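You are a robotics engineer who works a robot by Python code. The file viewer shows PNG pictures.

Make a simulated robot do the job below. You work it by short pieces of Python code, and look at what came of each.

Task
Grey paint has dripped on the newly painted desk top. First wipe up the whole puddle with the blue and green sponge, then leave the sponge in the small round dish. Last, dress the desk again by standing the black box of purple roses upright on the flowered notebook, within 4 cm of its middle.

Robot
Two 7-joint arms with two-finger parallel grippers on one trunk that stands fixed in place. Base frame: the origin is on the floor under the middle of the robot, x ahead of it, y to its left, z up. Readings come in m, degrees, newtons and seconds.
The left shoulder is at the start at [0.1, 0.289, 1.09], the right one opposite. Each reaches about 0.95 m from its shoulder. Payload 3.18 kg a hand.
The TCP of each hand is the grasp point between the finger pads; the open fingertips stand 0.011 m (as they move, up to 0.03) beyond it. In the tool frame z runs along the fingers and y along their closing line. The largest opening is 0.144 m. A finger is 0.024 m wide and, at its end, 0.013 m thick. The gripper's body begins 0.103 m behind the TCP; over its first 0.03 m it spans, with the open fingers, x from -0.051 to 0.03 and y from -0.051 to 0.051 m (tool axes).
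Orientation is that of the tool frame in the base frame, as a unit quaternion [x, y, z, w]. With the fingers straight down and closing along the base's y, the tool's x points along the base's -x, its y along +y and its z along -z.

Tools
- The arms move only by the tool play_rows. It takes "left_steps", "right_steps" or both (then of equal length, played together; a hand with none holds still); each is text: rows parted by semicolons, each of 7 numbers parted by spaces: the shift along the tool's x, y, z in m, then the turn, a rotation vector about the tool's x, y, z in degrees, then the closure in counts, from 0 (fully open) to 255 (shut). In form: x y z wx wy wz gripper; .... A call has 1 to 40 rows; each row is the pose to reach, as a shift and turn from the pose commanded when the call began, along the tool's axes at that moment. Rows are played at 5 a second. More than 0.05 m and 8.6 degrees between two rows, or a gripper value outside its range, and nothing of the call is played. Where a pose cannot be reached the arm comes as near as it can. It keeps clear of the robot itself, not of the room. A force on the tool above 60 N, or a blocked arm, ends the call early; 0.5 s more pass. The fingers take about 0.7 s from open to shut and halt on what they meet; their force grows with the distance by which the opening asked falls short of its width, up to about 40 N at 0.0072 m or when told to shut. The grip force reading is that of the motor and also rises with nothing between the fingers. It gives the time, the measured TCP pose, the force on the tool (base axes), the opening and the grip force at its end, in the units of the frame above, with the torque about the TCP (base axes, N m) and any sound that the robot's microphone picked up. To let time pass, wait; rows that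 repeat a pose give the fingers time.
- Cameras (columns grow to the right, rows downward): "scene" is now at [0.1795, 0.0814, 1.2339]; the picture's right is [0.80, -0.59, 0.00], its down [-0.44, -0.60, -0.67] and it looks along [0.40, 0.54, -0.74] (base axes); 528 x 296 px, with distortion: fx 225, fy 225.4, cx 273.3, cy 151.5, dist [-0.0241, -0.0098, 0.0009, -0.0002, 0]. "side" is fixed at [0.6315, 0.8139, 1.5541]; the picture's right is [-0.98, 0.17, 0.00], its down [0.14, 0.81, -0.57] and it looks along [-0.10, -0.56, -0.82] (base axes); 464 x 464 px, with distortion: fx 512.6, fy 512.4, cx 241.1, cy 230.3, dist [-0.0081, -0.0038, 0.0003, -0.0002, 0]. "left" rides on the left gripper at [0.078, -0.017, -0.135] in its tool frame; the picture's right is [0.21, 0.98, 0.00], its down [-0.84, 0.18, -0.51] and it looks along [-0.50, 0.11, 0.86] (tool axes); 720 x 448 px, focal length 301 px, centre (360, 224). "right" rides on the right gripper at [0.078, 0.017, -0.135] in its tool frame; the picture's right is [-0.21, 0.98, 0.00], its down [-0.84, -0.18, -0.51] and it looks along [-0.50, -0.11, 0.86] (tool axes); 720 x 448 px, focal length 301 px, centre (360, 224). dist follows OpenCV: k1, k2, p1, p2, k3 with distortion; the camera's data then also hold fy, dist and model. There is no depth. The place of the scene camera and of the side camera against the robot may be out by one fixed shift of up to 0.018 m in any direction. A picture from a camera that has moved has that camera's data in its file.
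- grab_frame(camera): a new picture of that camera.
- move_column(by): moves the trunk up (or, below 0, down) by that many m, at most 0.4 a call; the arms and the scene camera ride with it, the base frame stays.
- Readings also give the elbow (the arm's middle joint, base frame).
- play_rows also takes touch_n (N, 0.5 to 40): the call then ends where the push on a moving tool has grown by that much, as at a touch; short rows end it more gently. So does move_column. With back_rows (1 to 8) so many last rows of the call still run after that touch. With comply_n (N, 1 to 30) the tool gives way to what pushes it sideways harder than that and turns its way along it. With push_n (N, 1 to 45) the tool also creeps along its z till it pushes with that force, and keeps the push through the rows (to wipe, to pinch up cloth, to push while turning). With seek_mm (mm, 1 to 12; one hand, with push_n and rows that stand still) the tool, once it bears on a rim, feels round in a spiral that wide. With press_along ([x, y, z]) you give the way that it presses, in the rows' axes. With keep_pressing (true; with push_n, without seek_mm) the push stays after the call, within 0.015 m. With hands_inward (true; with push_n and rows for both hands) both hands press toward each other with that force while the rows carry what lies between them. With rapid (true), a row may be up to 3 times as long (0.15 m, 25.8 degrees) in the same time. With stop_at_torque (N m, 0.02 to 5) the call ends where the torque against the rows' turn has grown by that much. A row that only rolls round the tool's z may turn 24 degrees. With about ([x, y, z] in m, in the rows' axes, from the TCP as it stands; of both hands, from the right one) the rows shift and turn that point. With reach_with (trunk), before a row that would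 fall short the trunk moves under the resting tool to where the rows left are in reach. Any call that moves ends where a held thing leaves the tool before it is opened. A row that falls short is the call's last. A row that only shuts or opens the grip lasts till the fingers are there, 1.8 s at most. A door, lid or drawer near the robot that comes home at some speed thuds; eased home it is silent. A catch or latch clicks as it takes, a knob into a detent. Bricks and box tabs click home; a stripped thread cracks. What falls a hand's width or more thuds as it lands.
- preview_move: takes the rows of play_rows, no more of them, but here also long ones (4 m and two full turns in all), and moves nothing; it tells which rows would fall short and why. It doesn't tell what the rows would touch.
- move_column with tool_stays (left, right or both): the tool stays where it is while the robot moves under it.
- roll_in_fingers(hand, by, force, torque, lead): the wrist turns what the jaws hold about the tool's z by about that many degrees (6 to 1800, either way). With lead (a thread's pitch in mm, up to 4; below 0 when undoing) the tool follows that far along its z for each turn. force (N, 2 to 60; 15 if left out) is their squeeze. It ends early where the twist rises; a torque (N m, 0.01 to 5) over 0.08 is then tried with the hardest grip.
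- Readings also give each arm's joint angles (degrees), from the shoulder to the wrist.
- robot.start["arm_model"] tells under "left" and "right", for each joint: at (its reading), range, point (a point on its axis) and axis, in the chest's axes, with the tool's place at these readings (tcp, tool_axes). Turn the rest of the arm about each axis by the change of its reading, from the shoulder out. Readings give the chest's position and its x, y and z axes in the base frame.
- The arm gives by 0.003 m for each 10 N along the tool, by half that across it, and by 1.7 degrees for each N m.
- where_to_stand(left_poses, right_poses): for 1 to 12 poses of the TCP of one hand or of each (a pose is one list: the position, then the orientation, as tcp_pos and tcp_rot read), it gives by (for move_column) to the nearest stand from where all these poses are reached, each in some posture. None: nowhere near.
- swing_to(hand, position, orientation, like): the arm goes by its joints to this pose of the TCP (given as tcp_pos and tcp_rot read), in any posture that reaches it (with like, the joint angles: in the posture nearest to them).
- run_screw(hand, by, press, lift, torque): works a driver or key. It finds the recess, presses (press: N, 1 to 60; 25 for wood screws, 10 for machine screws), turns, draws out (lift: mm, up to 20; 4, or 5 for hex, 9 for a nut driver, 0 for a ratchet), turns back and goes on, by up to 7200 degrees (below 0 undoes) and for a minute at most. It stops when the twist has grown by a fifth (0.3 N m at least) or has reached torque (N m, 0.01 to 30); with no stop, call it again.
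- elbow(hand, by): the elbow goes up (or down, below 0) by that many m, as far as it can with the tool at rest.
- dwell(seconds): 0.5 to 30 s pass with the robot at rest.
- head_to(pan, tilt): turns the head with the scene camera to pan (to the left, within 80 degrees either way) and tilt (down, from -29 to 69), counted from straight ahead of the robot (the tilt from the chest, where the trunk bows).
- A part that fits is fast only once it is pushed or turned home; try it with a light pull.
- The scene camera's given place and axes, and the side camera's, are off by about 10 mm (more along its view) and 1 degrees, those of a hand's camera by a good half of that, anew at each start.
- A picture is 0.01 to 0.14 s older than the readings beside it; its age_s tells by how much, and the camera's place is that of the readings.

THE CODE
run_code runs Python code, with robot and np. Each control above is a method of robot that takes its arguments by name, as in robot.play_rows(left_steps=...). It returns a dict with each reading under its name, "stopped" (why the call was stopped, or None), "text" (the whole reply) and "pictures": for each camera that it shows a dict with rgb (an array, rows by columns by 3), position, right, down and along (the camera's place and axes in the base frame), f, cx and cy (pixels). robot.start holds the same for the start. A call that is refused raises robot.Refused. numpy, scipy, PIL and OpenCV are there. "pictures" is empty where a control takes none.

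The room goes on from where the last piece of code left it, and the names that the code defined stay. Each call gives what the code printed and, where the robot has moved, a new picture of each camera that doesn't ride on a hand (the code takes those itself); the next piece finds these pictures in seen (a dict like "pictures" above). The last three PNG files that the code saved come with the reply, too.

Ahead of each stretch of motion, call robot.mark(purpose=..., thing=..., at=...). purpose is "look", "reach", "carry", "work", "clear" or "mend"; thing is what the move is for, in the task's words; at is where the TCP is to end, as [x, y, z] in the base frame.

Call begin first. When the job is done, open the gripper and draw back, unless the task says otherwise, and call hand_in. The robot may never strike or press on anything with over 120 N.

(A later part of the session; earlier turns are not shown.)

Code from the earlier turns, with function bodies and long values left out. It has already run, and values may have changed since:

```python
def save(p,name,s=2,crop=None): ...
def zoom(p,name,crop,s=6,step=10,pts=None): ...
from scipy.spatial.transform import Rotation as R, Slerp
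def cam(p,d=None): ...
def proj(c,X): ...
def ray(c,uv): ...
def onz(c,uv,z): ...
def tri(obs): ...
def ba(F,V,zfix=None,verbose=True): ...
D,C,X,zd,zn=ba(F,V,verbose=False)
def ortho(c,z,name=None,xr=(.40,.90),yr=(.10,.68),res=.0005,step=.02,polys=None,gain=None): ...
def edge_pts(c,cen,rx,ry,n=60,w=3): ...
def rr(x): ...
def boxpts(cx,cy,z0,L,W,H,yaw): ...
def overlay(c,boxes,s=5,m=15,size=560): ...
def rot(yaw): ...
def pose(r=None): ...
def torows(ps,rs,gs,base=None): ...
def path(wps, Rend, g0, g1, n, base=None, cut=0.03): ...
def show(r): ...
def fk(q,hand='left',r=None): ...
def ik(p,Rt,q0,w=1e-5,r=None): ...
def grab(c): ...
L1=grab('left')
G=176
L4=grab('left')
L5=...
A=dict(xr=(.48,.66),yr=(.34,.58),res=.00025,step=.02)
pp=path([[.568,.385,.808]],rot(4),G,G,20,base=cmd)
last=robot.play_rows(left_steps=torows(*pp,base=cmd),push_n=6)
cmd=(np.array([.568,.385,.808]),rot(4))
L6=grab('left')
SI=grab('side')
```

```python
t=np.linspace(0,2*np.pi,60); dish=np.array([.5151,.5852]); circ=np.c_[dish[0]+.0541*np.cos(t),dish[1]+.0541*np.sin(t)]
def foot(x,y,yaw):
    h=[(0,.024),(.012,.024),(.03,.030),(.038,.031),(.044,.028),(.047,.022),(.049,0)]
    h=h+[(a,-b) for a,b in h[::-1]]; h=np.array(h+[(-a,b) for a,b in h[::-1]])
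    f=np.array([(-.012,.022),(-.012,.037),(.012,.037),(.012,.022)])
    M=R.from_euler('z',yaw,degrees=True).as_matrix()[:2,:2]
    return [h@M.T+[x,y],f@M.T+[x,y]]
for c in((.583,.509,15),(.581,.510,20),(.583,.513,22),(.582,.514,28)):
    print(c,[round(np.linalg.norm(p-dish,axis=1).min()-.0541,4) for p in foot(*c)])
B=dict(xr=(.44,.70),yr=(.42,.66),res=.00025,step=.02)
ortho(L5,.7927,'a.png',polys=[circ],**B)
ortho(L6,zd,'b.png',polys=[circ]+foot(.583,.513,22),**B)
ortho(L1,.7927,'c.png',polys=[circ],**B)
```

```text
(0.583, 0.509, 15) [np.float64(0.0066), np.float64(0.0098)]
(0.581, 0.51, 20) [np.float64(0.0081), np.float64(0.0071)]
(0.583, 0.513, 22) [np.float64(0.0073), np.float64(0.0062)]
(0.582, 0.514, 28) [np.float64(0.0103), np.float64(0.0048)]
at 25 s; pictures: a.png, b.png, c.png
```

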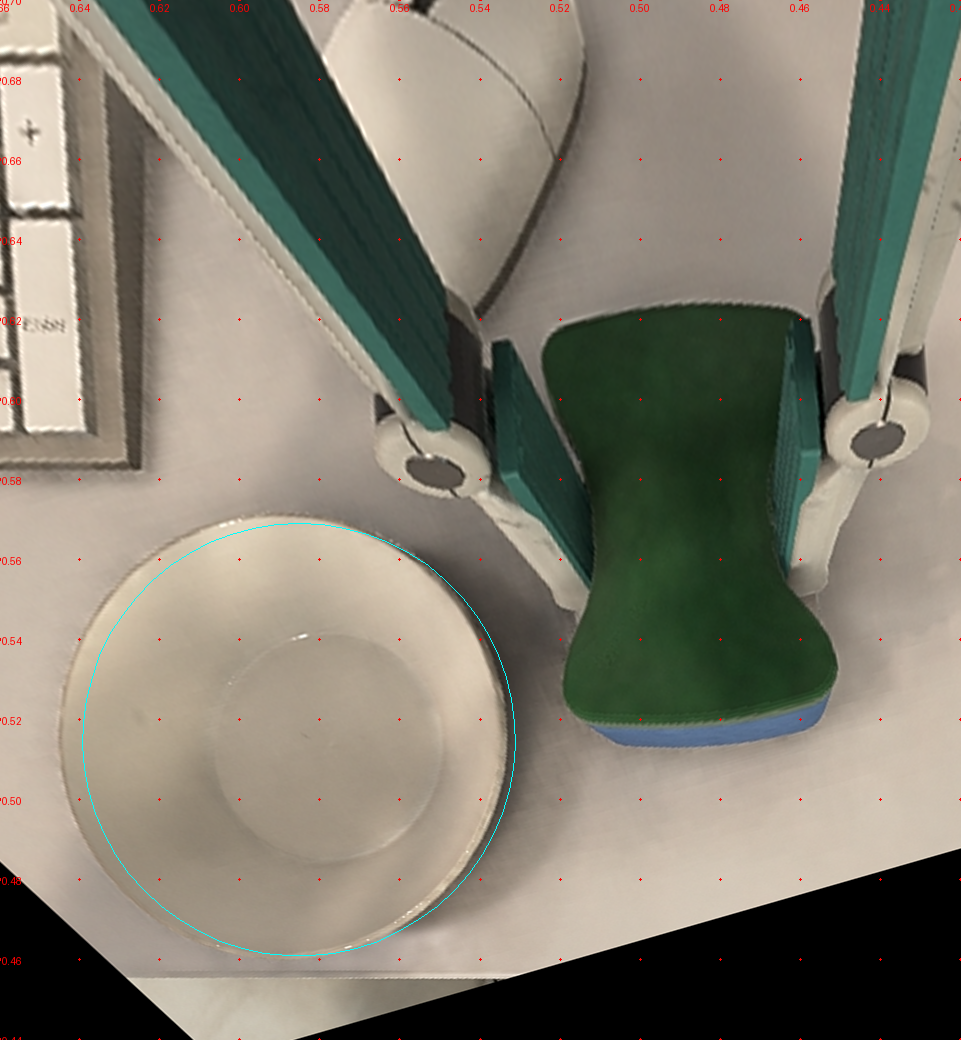

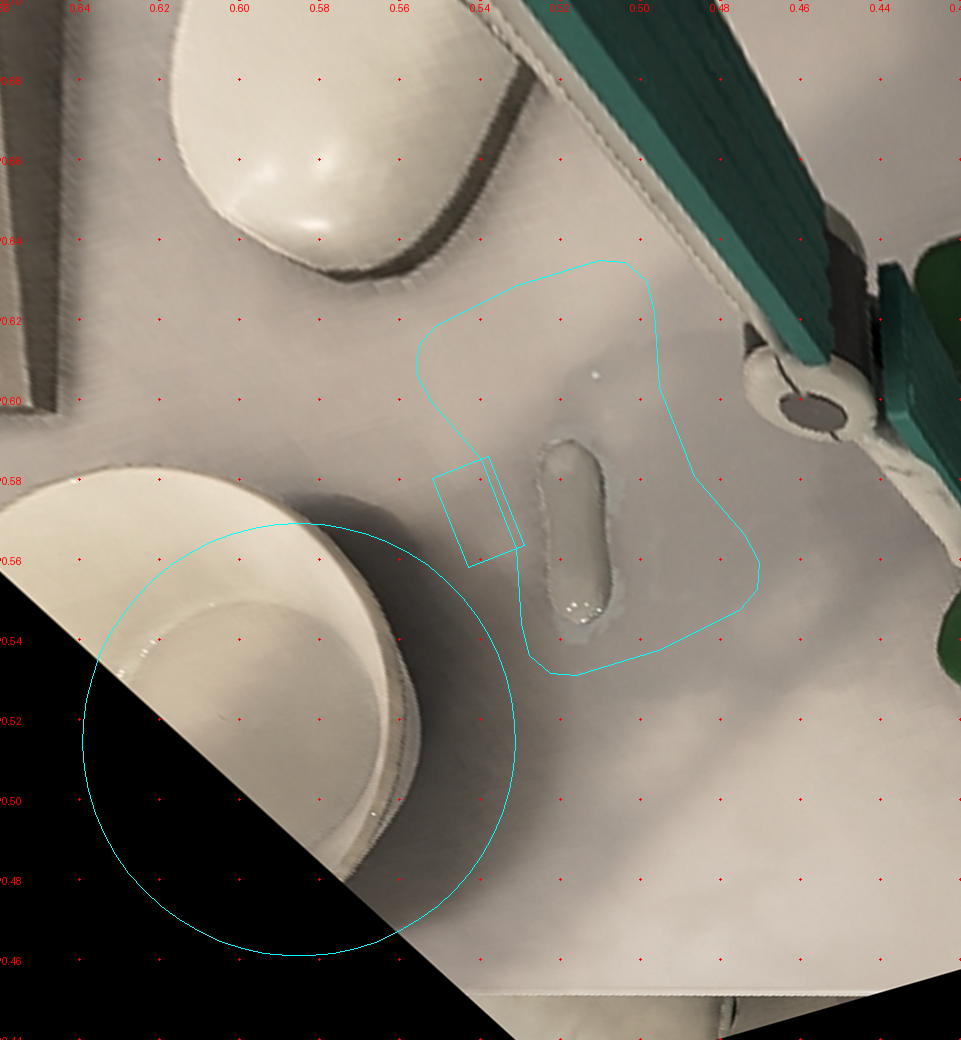

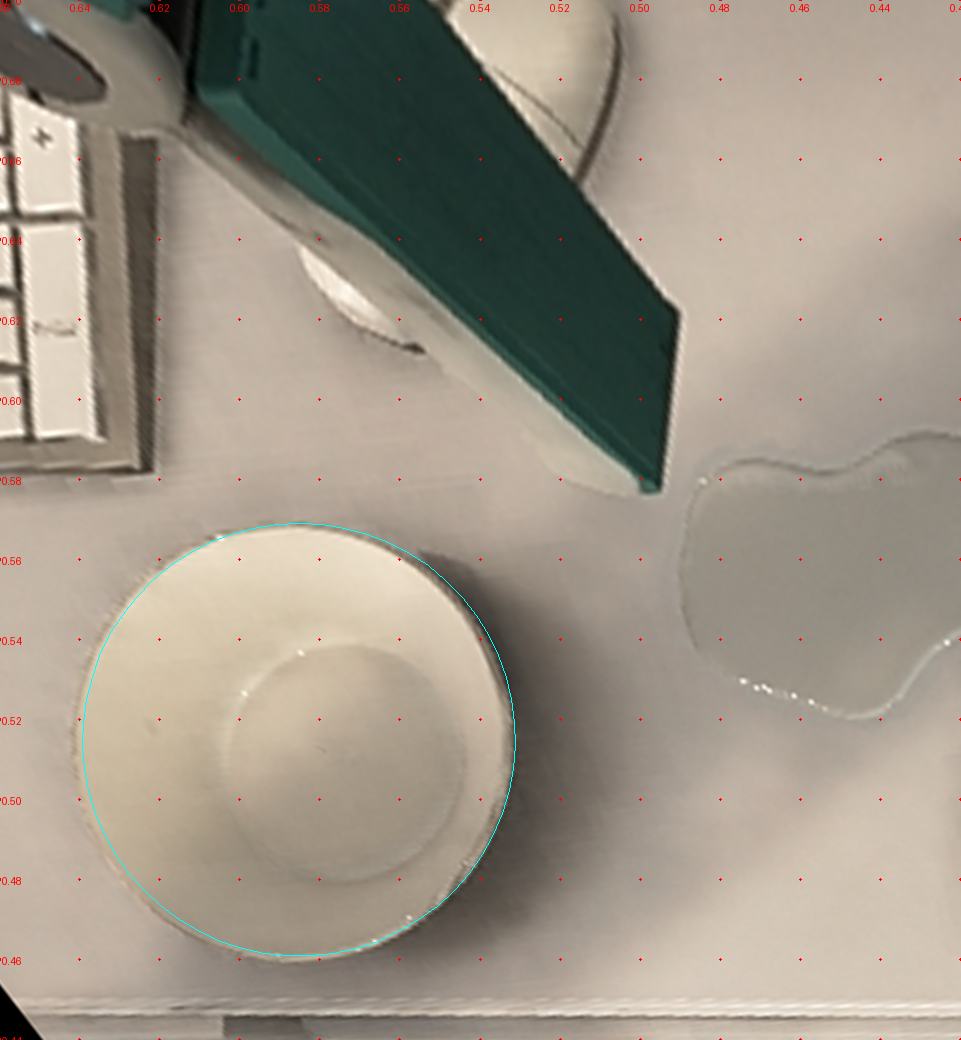

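```python
cmd=(np.array([.568,.385,.8062]),rot(4))
robot.mark(purpose='work',thing='puddle of grey paint',at=[.582,.512,.809])
pp=path([[.568,.385,.845],[.582,.512,.845],[.582,.512,.811]],rot(20),G,G,13,base=cmd,cut=.025)
last=robot.play_rows(left_steps=torows(*pp,base=cmd)); show(last)
cmd=(np.array([.582,.512,.811]),rot(20))
if last['stopped'] is None:
    last=robot.play_rows(left_steps='; '.join(['0 0 0 0 0 0 %d'%G]*8),push_n=4.5); show(last)
L7=grab('left'); save(L7,'a.png',2); ortho(L7,zd,'b.png',gain=2,**A)
SI=grab('side'); zoom(SI,'c.png',(180,290,290,400),9)
```

```text
{'stopped': None, 't': 28.4, 'left_tcp_pos': [0.581, 0.5125, 0.8128], 'left_tcp_rot': [-0.172, 0.985, 0.0, -0.001], 'left_ft_force': [-1.0, -0.4, 4.7], 'left_moment': [0.01, 0.05, -0.02], 'left_opening': 0.0443, 'left_grip_force': 7.6, 'left_joint angles': [90.8, 68.3, -77.3, 91.9, 121.2, -110.7, 78.8], 'left_elbow': [0.2608, 0.6154, 1.0578], "left joints allow a turn about the tool's z of": [280.0, -90.0], 'chest position': [0.0804, -0.001, 1.0941]}
{'stopped': None, 't': 30.4, 'left_tcp_pos': [0.5809, 0.5126, 0.8126], 'left_tcp_rot': [-0.172, 0.985, 0.0, -0.001], 'left_ft_force': [-1.0, 0.3, 3.2], 'left_mean force': [-0.31, 0.02, 3.96], 'left_moment': [0.01, 0.04, 0.01], 'left_opening': 0.0443, 'left_grip_force': 7.1, 'left_joint angles': [90.8, 68.3, -77.2, 91.9, 121.2, -110.6, 78.8], 'left_elbow': [0.2594, 0.6128, 1.0591], "left joints allow a turn about the tool's z of": [280.0, -90.0], 'chest position': [0.0804, -0.001, 1.094]}
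at 32 s; pictures: scene, side, a.png, b.png, c.png
```

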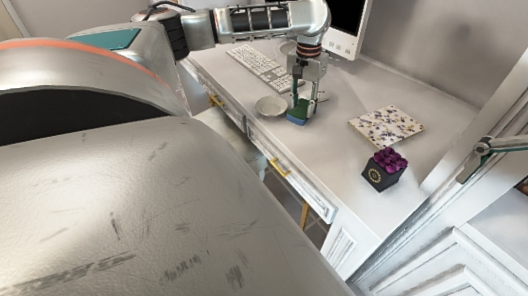

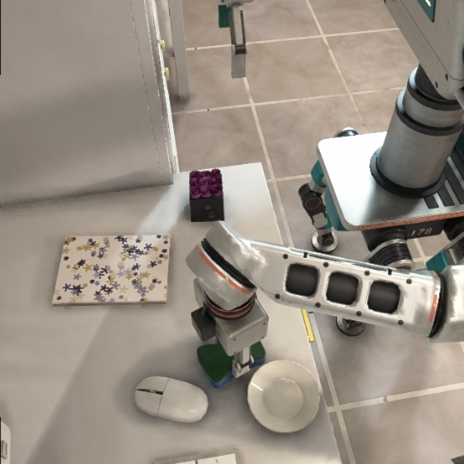

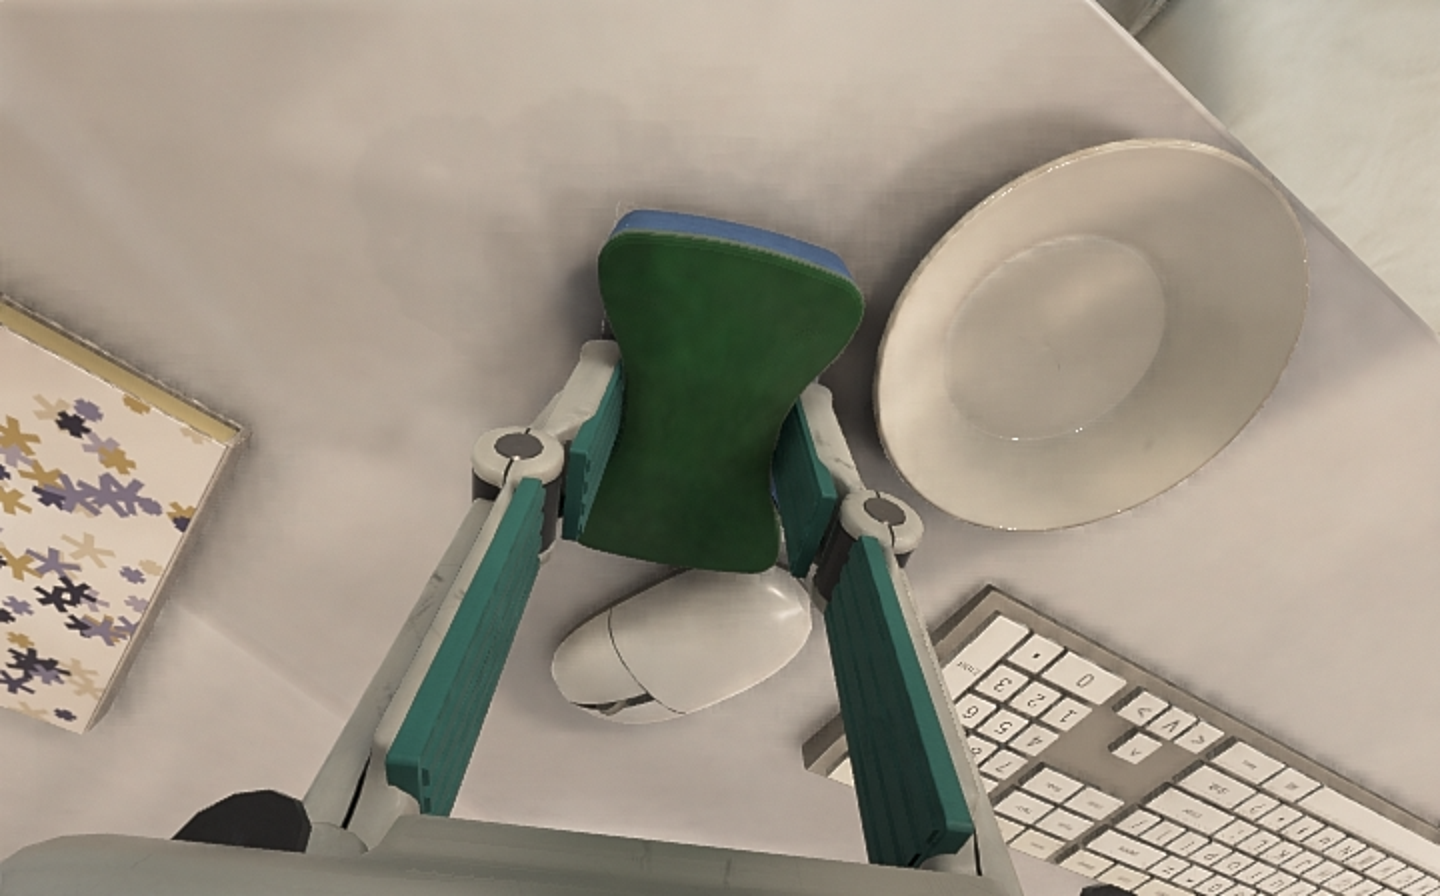

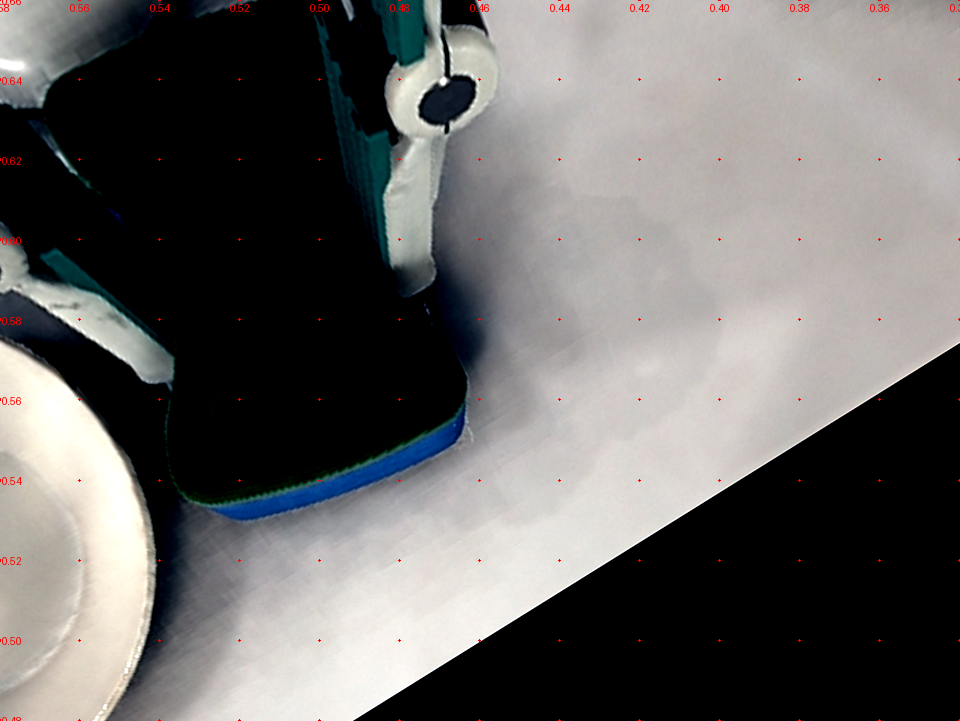

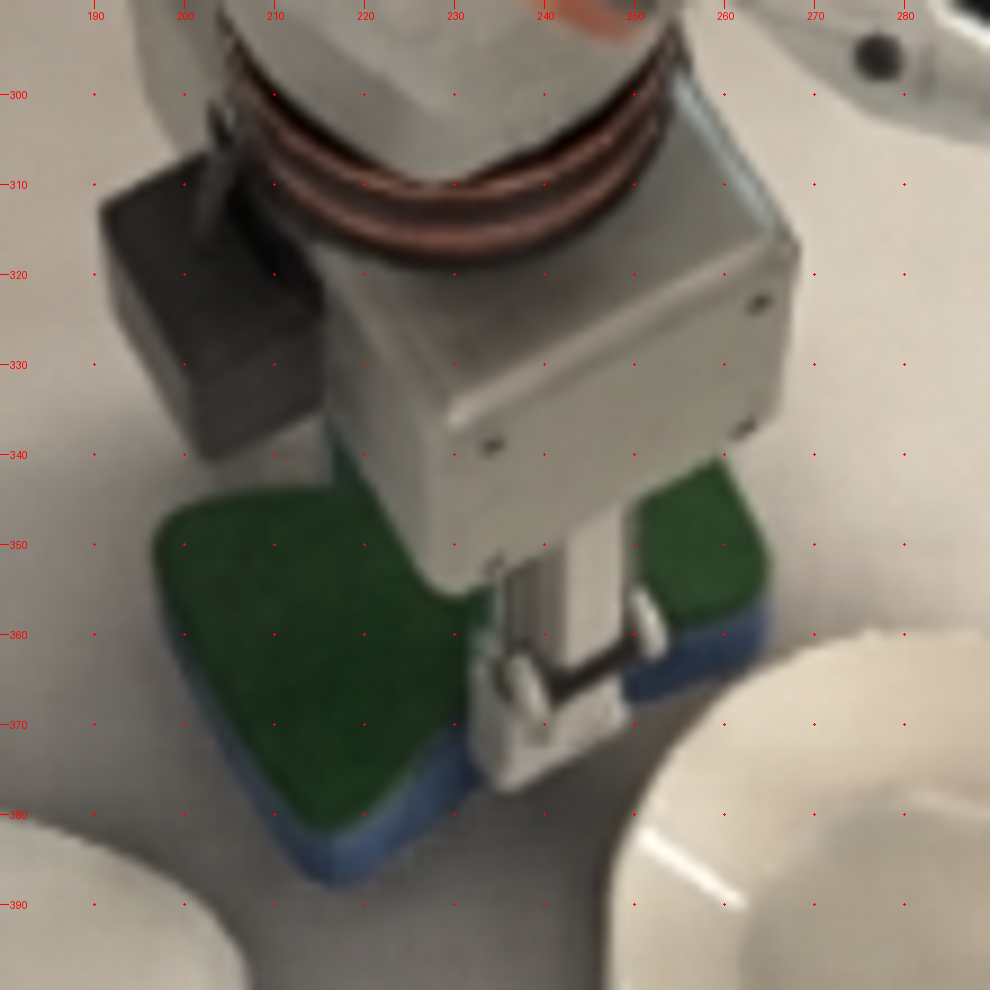

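```python
robot.mark(purpose='work',thing='puddle of grey paint',at=[.570,.395,.811])
pp=path([[.570,.475,.811],[.570,.395,.811]],rot(6),G,G,30,base=cmd,cut=.02)
last=robot.play_rows(left_steps=torows(*pp,base=cmd),push_n=4); show(last)
cmd=(np.array([.570,.395,.810]),rot(6))
L8=grab('left'); save(L8,'a.png',2); ortho(L8,zd,'b.png',gain=2,**A)
SI=grab('side'); zoom(SI,'c.png',(180,290,290,400),9)
```

```text
{'stopped': None, 't': 38.8, 'left_tcp_pos': [0.5698, 0.3975, 0.8105], 'left_tcp_rot': [-0.055, 0.999, 0.003, 0.002], 'left_ft_force': [0.3, 3.2, 4.7], 'left_moment': [0.07, 0.01, 0.02], 'left_opening': 0.044, 'left_grip_force': 7.0, 'left_joint angles': [91.4, 61.7, -78.5, 103.8, 120.8, -112.3, 84.4], 'left_elbow': [0.2973, 0.5933, 1.0541], "left joints allow a turn about the tool's z of": [280.0, -90.0], 'chest position': [0.0804, -0.0008, 1.094]}
at 39 s; pictures: scene, side, a.png, b.png, c.png
```

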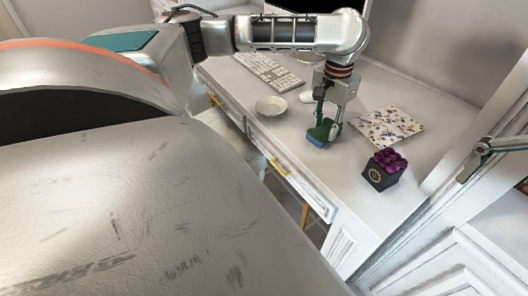

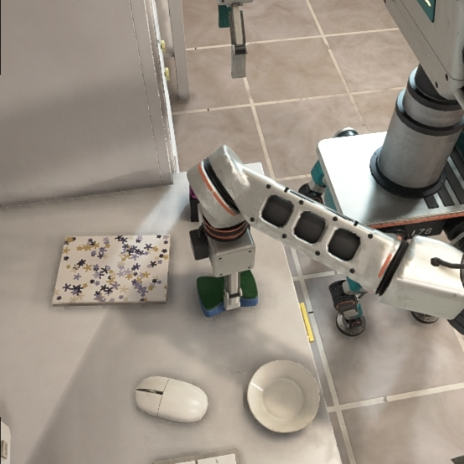

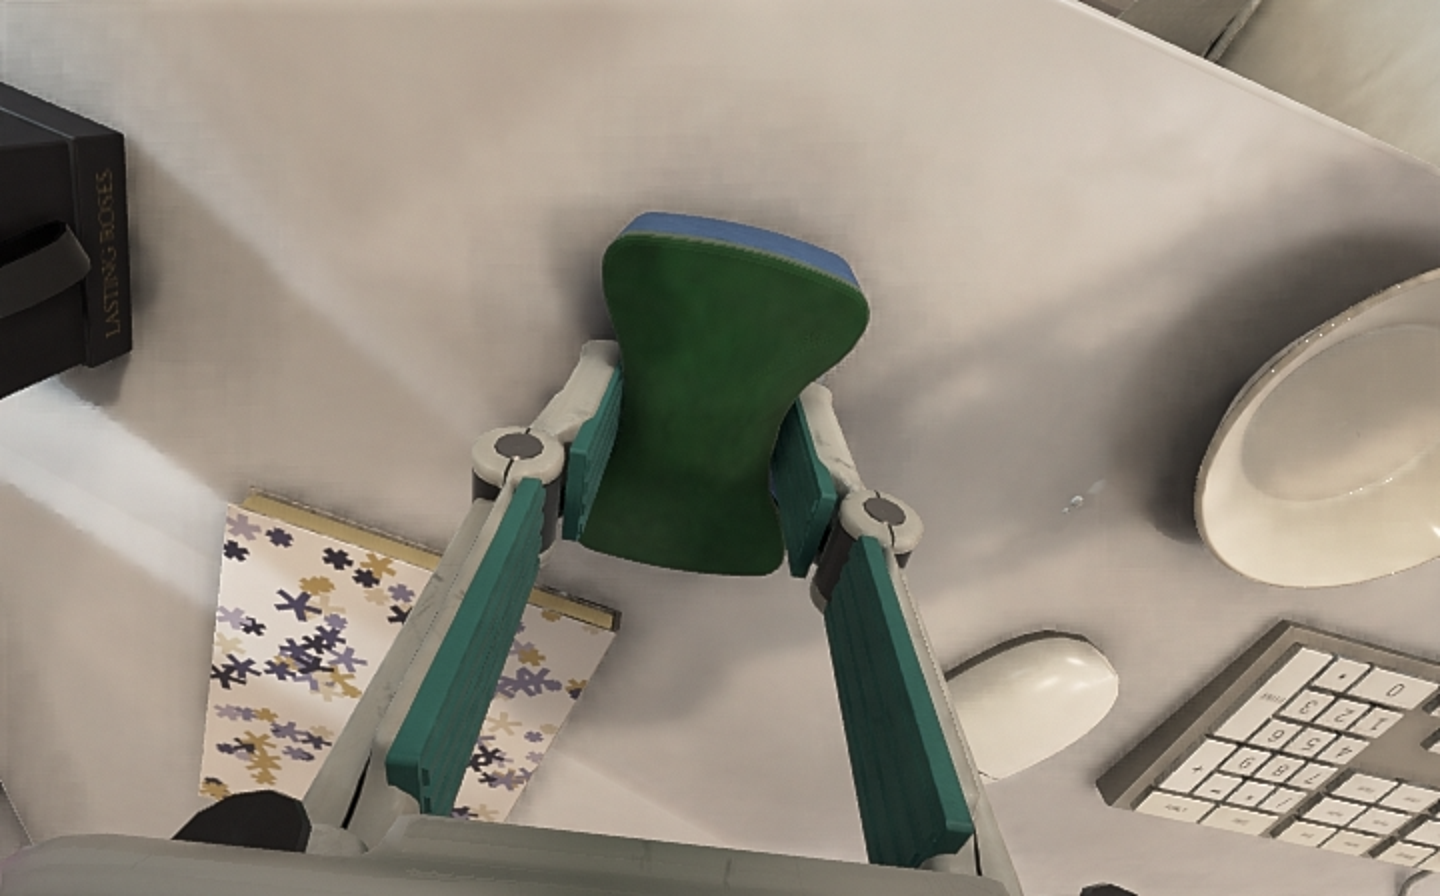

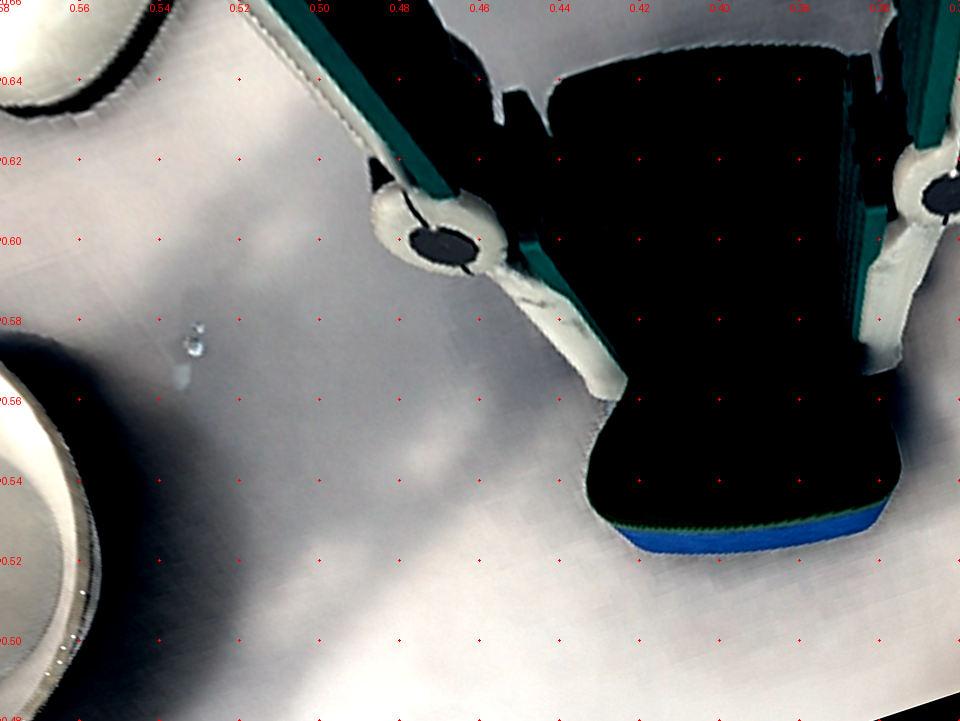

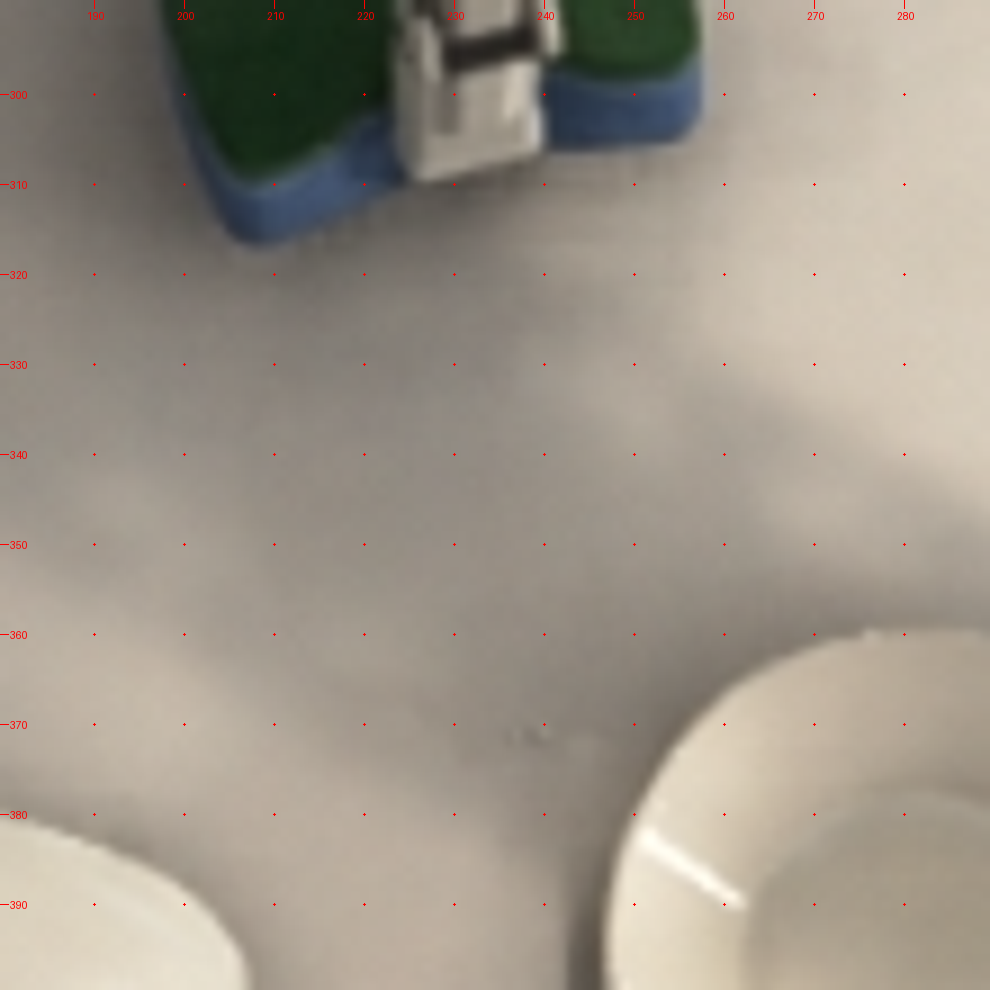

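```python
c=(.560,.503,42)
print([round(np.linalg.norm(p-dish,axis=1).min()-.0541,4) for p in foot(*c)])
cmd=(np.array([.570,.395,.8092]),rot(6))
pp=path([[.570,.395,.845],[.560,.503,.845],[.560,.503,.811]],rot(42),G,G,13,base=cmd,cut=.025)
rows=torows(*pp,base=cmd); pv=robot.preview_move(left_steps=rows)['text']; print(pv)
if 'every row' in pv:
    robot.mark(purpose='work',thing='puddle of grey paint',at=[.560,.503,.811])
    last=robot.play_rows(left_steps=rows); show(last)
    cmd=(np.array([.560,.503,.811]),rot(42))
    L9=grab('left'); save(L9,'a.png',2); ortho(L9,zd,'b.png',gain=3,**A)
    SI=grab('side'); zoom(SI,'c.png',(180,290,290,400),9)
```

```text
[np.float64(0.0076), np.float64(0.0009)]
every row is in reach
{'stopped': None, 't': 42.0, 'left_tcp_pos': [0.5579, 0.5027, 0.8118], 'left_tcp_rot': [-0.359, 0.933, 0.0, 0.0], 'left_ft_force': [-0.5, -0.7, 3.9], 'left_moment': [0.0, 0.03, -0.02], 'left_opening': 0.0441, 'left_grip_force': 7.3, 'left_joint angles': [92.6, 71.5, -80.4, 98.1, 121.2, -108.7, 103.3], 'left_elbow': [0.2427, 0.6245, 1.0649], "left joints allow a turn about the tool's z of": [280.0, -70.0], 'chest position': [0.0803, -0.001, 1.094]}
at 42 s; pictures: scene, side, a.png, b.png, c.png
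```

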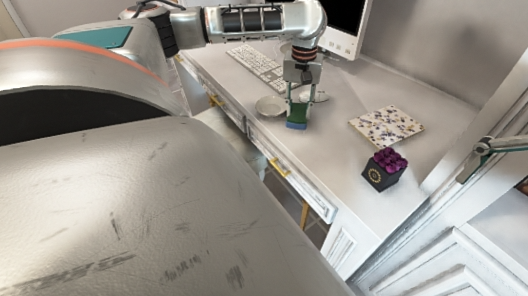

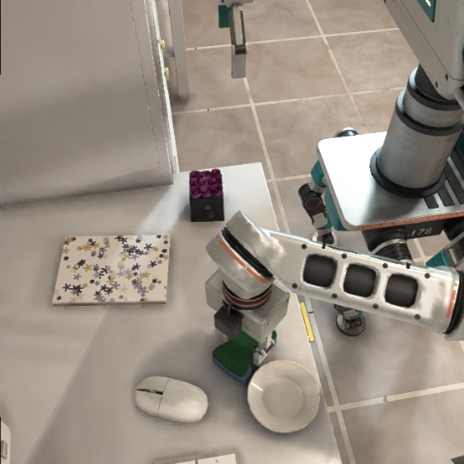

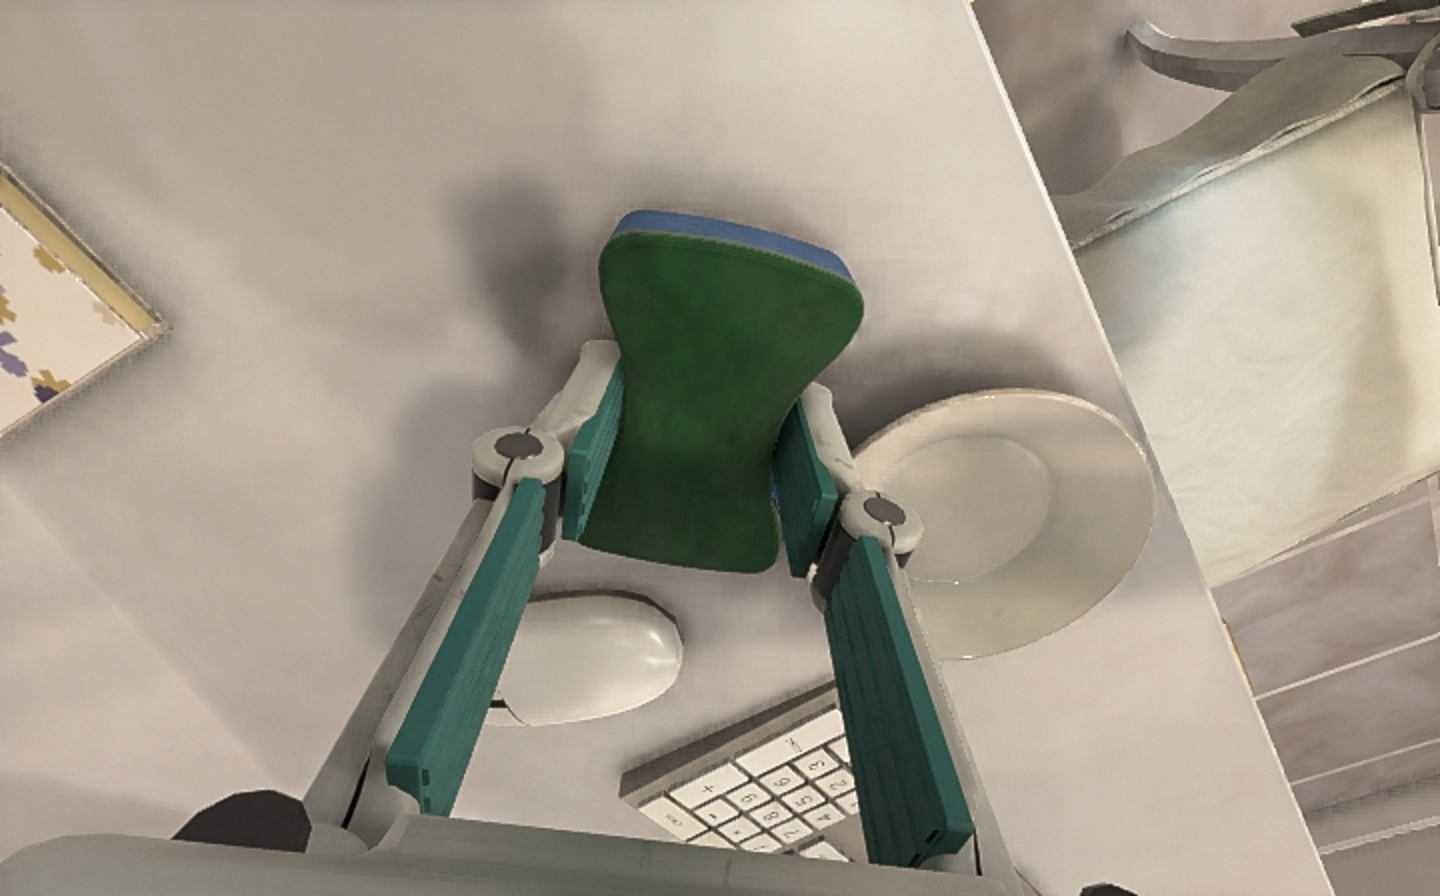

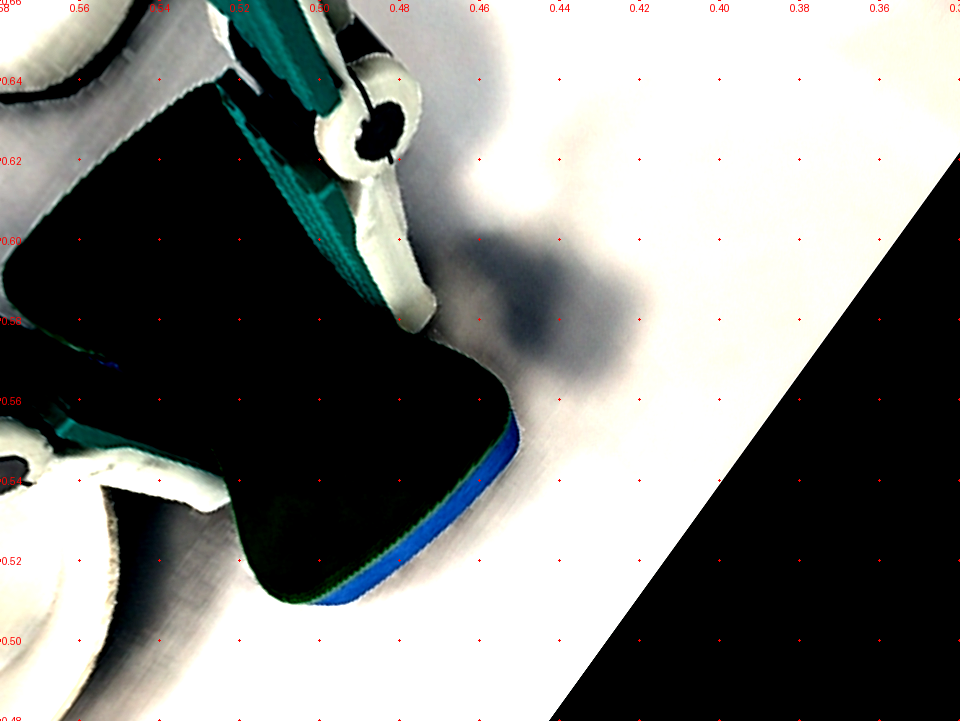

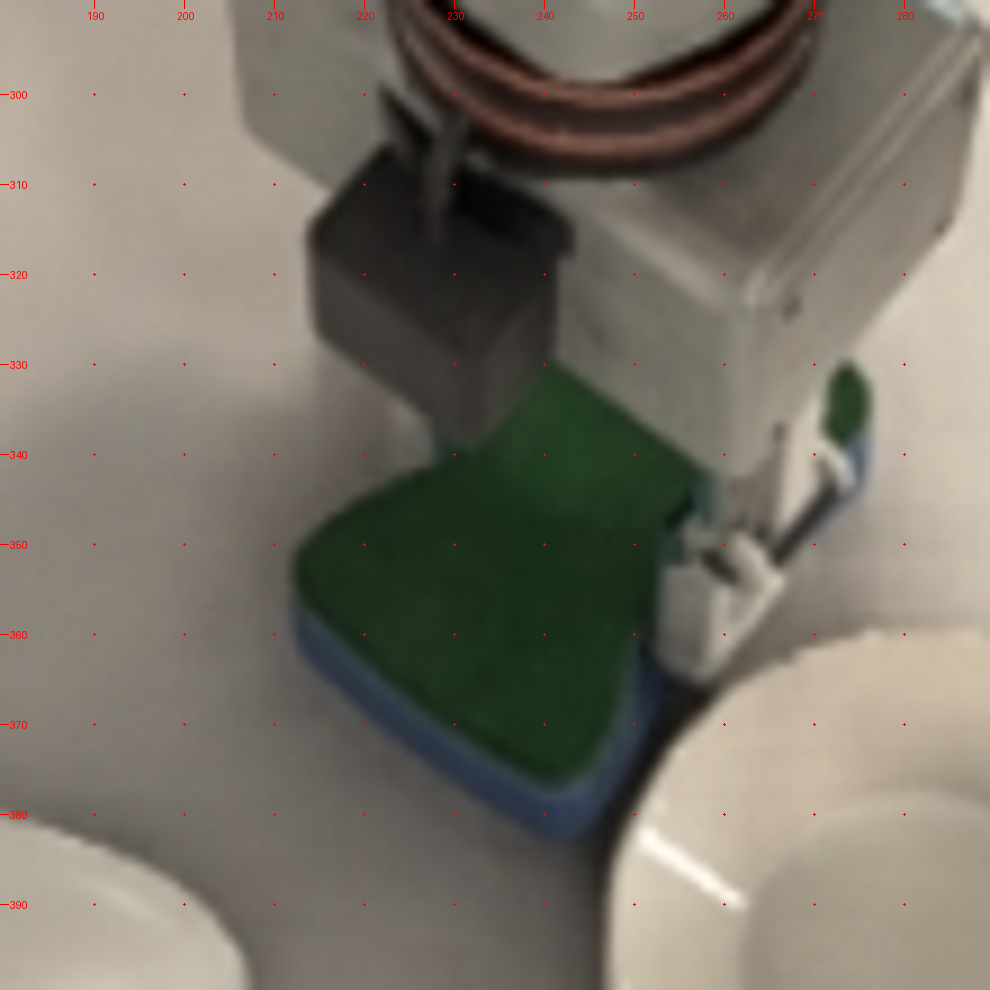

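```python
robot.mark(purpose='work',thing='puddle of grey paint',at=[.574,.450,.811])
pp=path([[.574,.480,.811],[.574,.450,.811]],rot(25),G,G,16,base=cmd,cut=.015)
last=robot.play_rows(left_steps=torows(*pp,base=cmd),push_n=4); show(last)
cmd=(np.array([.574,.450,.8095]),rot(25))
L10=grab('left'); save(L10,'a.png',2); ortho(L10,zd,'b.png',gain=2,**A)
SI=grab('side'); zoom(SI,'c.png',(180,290,290,400),9)
```

```text
{'stopped': None, 't': 45.6, 'left_tcp_pos': [0.5724, 0.4518, 0.8102], 'left_tcp_rot': [-0.217, 0.976, 0.004, 0.002], 'left_ft_force': [0.1, 1.9, 2.8], 'left_moment': [0.07, 0.0, -0.03], 'left_opening': 0.0439, 'left_grip_force': 7.3, 'left_joint angles': [92.3, 65.9, -79.5, 99.7, 120.8, -110.7, 94.4], 'left_elbow': [0.2737, 0.6098, 1.0587], "left joints allow a turn about the tool's z of": [290.0, -80.0], 'chest position': [0.0804, -0.0008, 1.094]}
at 46 s; pictures: scene, side, a.png, b.png, c.png
```

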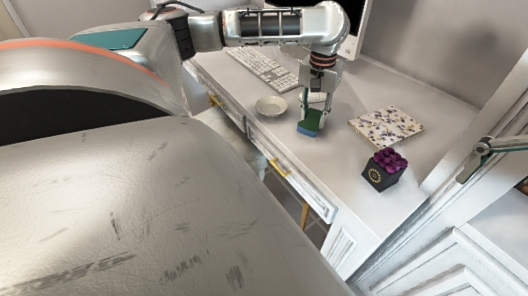

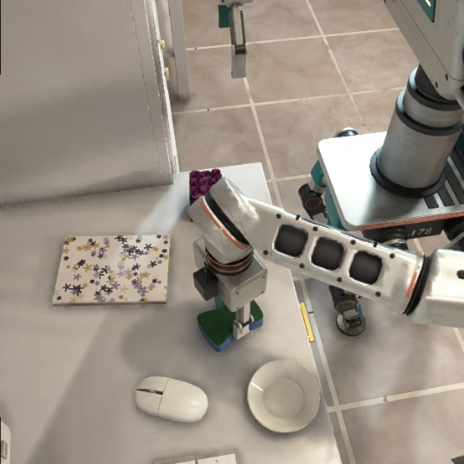

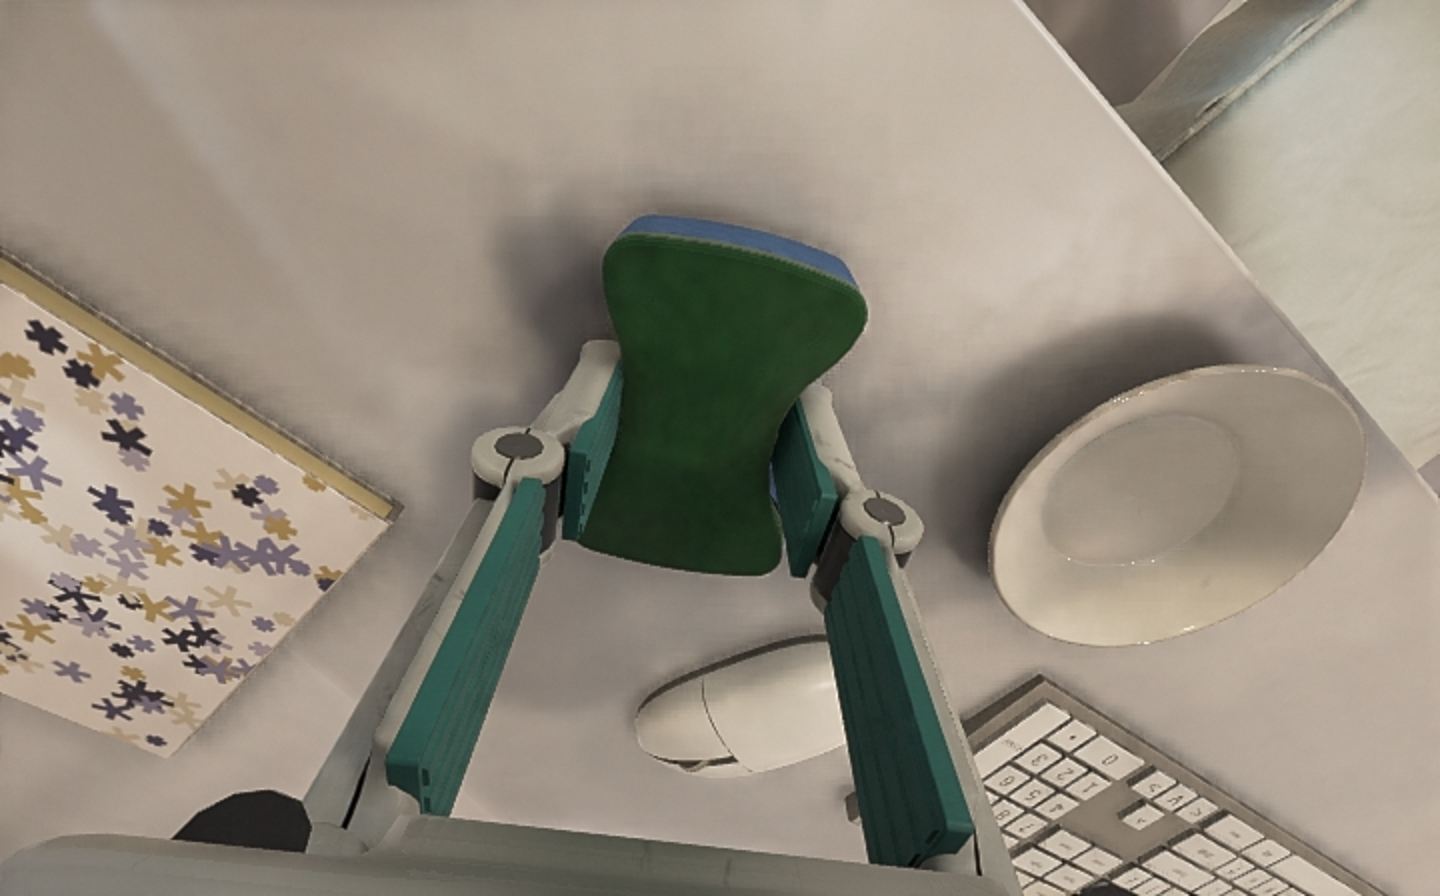

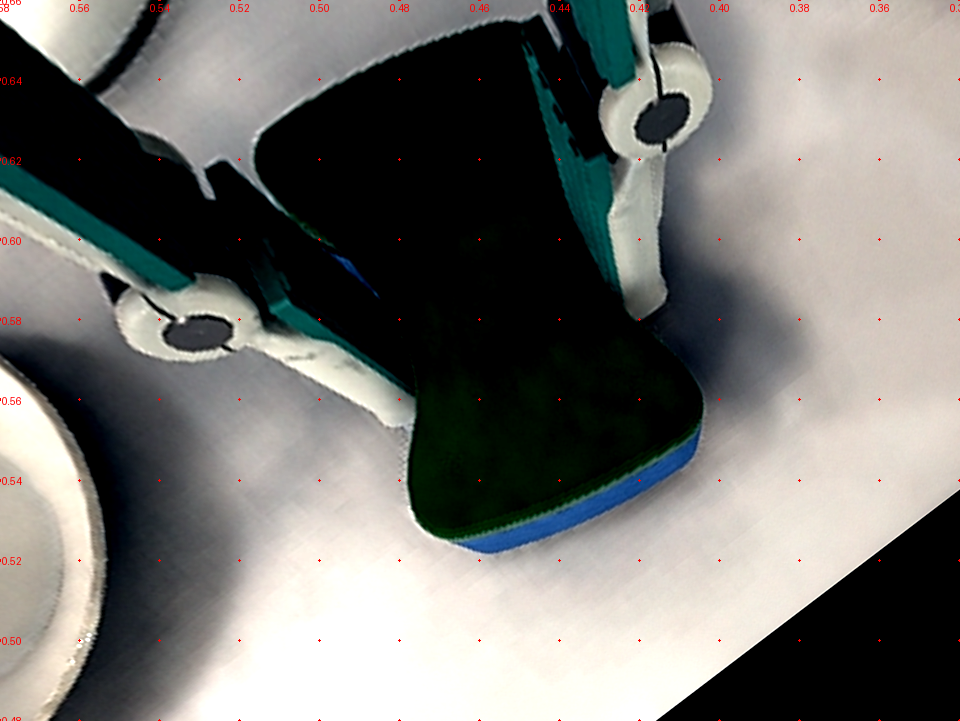

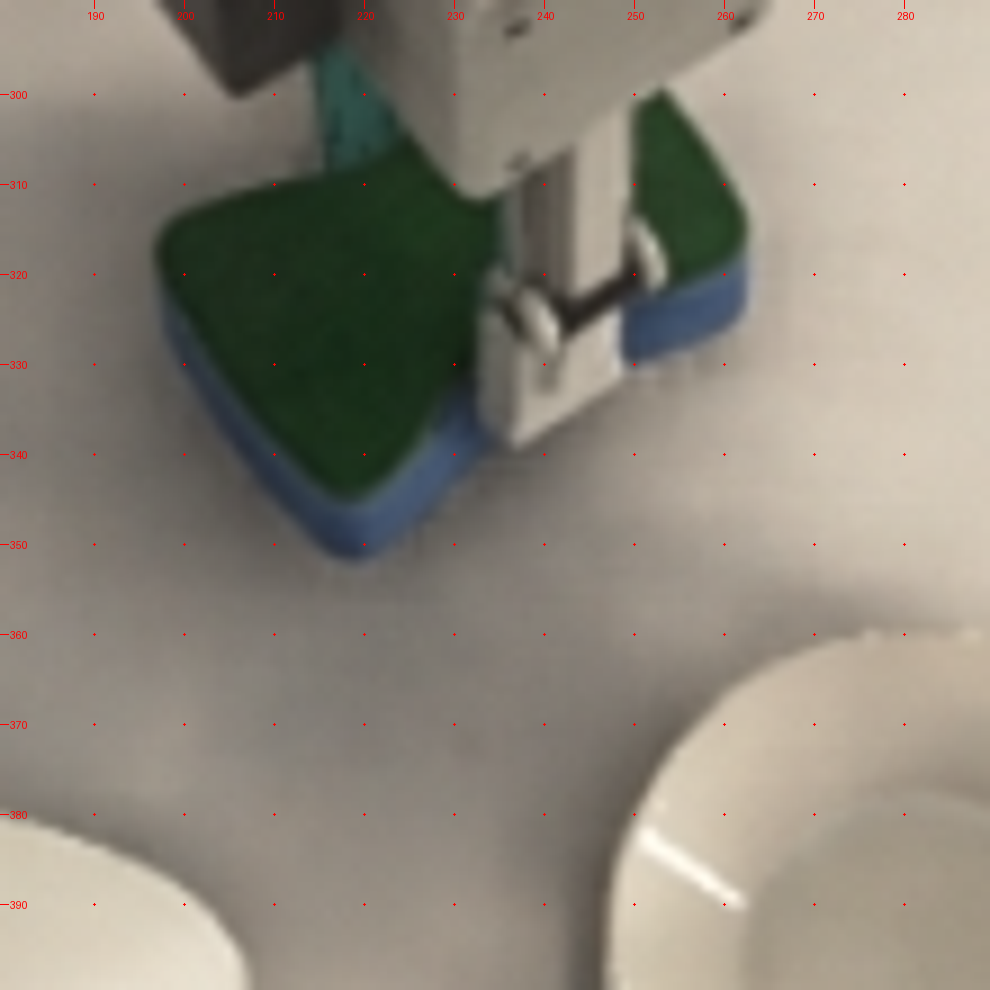

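```python
cmd=(np.array([.573,.450,.8092]),rot(25))
robot.mark(purpose='carry',thing='blue and green sponge',at=[.5155,.588,.833])
pp=path([[.573,.450,.868],[.5155,.588,.868],[.5155,.588,.848]],rot(10),G,G,13,base=cmd,cut=.03)
rows=torows(*pp,base=cmd); pv=robot.preview_move(left_steps=rows)['text']; print(pv)
if 'every row' in pv:
    last=robot.play_rows(left_steps=rows); show(last)
    cmd=(np.array([.5155,.588,.848]),rot(10))
    L11=grab('left'); save(L11,'a.png',2); ortho(L11,zd,'b.png',gain=3,**A)
    SI=grab('side'); zoom(SI,'c.png',(170,270,340,440),6)
```

```text
every row is in reach
{'stopped': None, 't': 48.6, 'left_tcp_pos': [0.5141, 0.5877, 0.8479], 'left_tcp_rot': [-0.088, 0.996, 0.001, -0.001], 'left_ft_force': [0.2, 0.2, -0.6], 'left_moment': [-0.03, -0.04, 0.02], 'left_opening': 0.0439, 'left_grip_force': 7.1, 'left_joint angles': [91.6, 81.6, -74.7, 97.0, 126.5, -114.5, 63.0], 'left_elbow': [0.1821, 0.6442, 1.0811], "left joints allow a turn about the tool's z of": [240.0, -110.0], 'chest position': [0.0807, -0.0008, 1.094]}
at 49 s; pictures: scene, side, a.png, b.png, c.png
```

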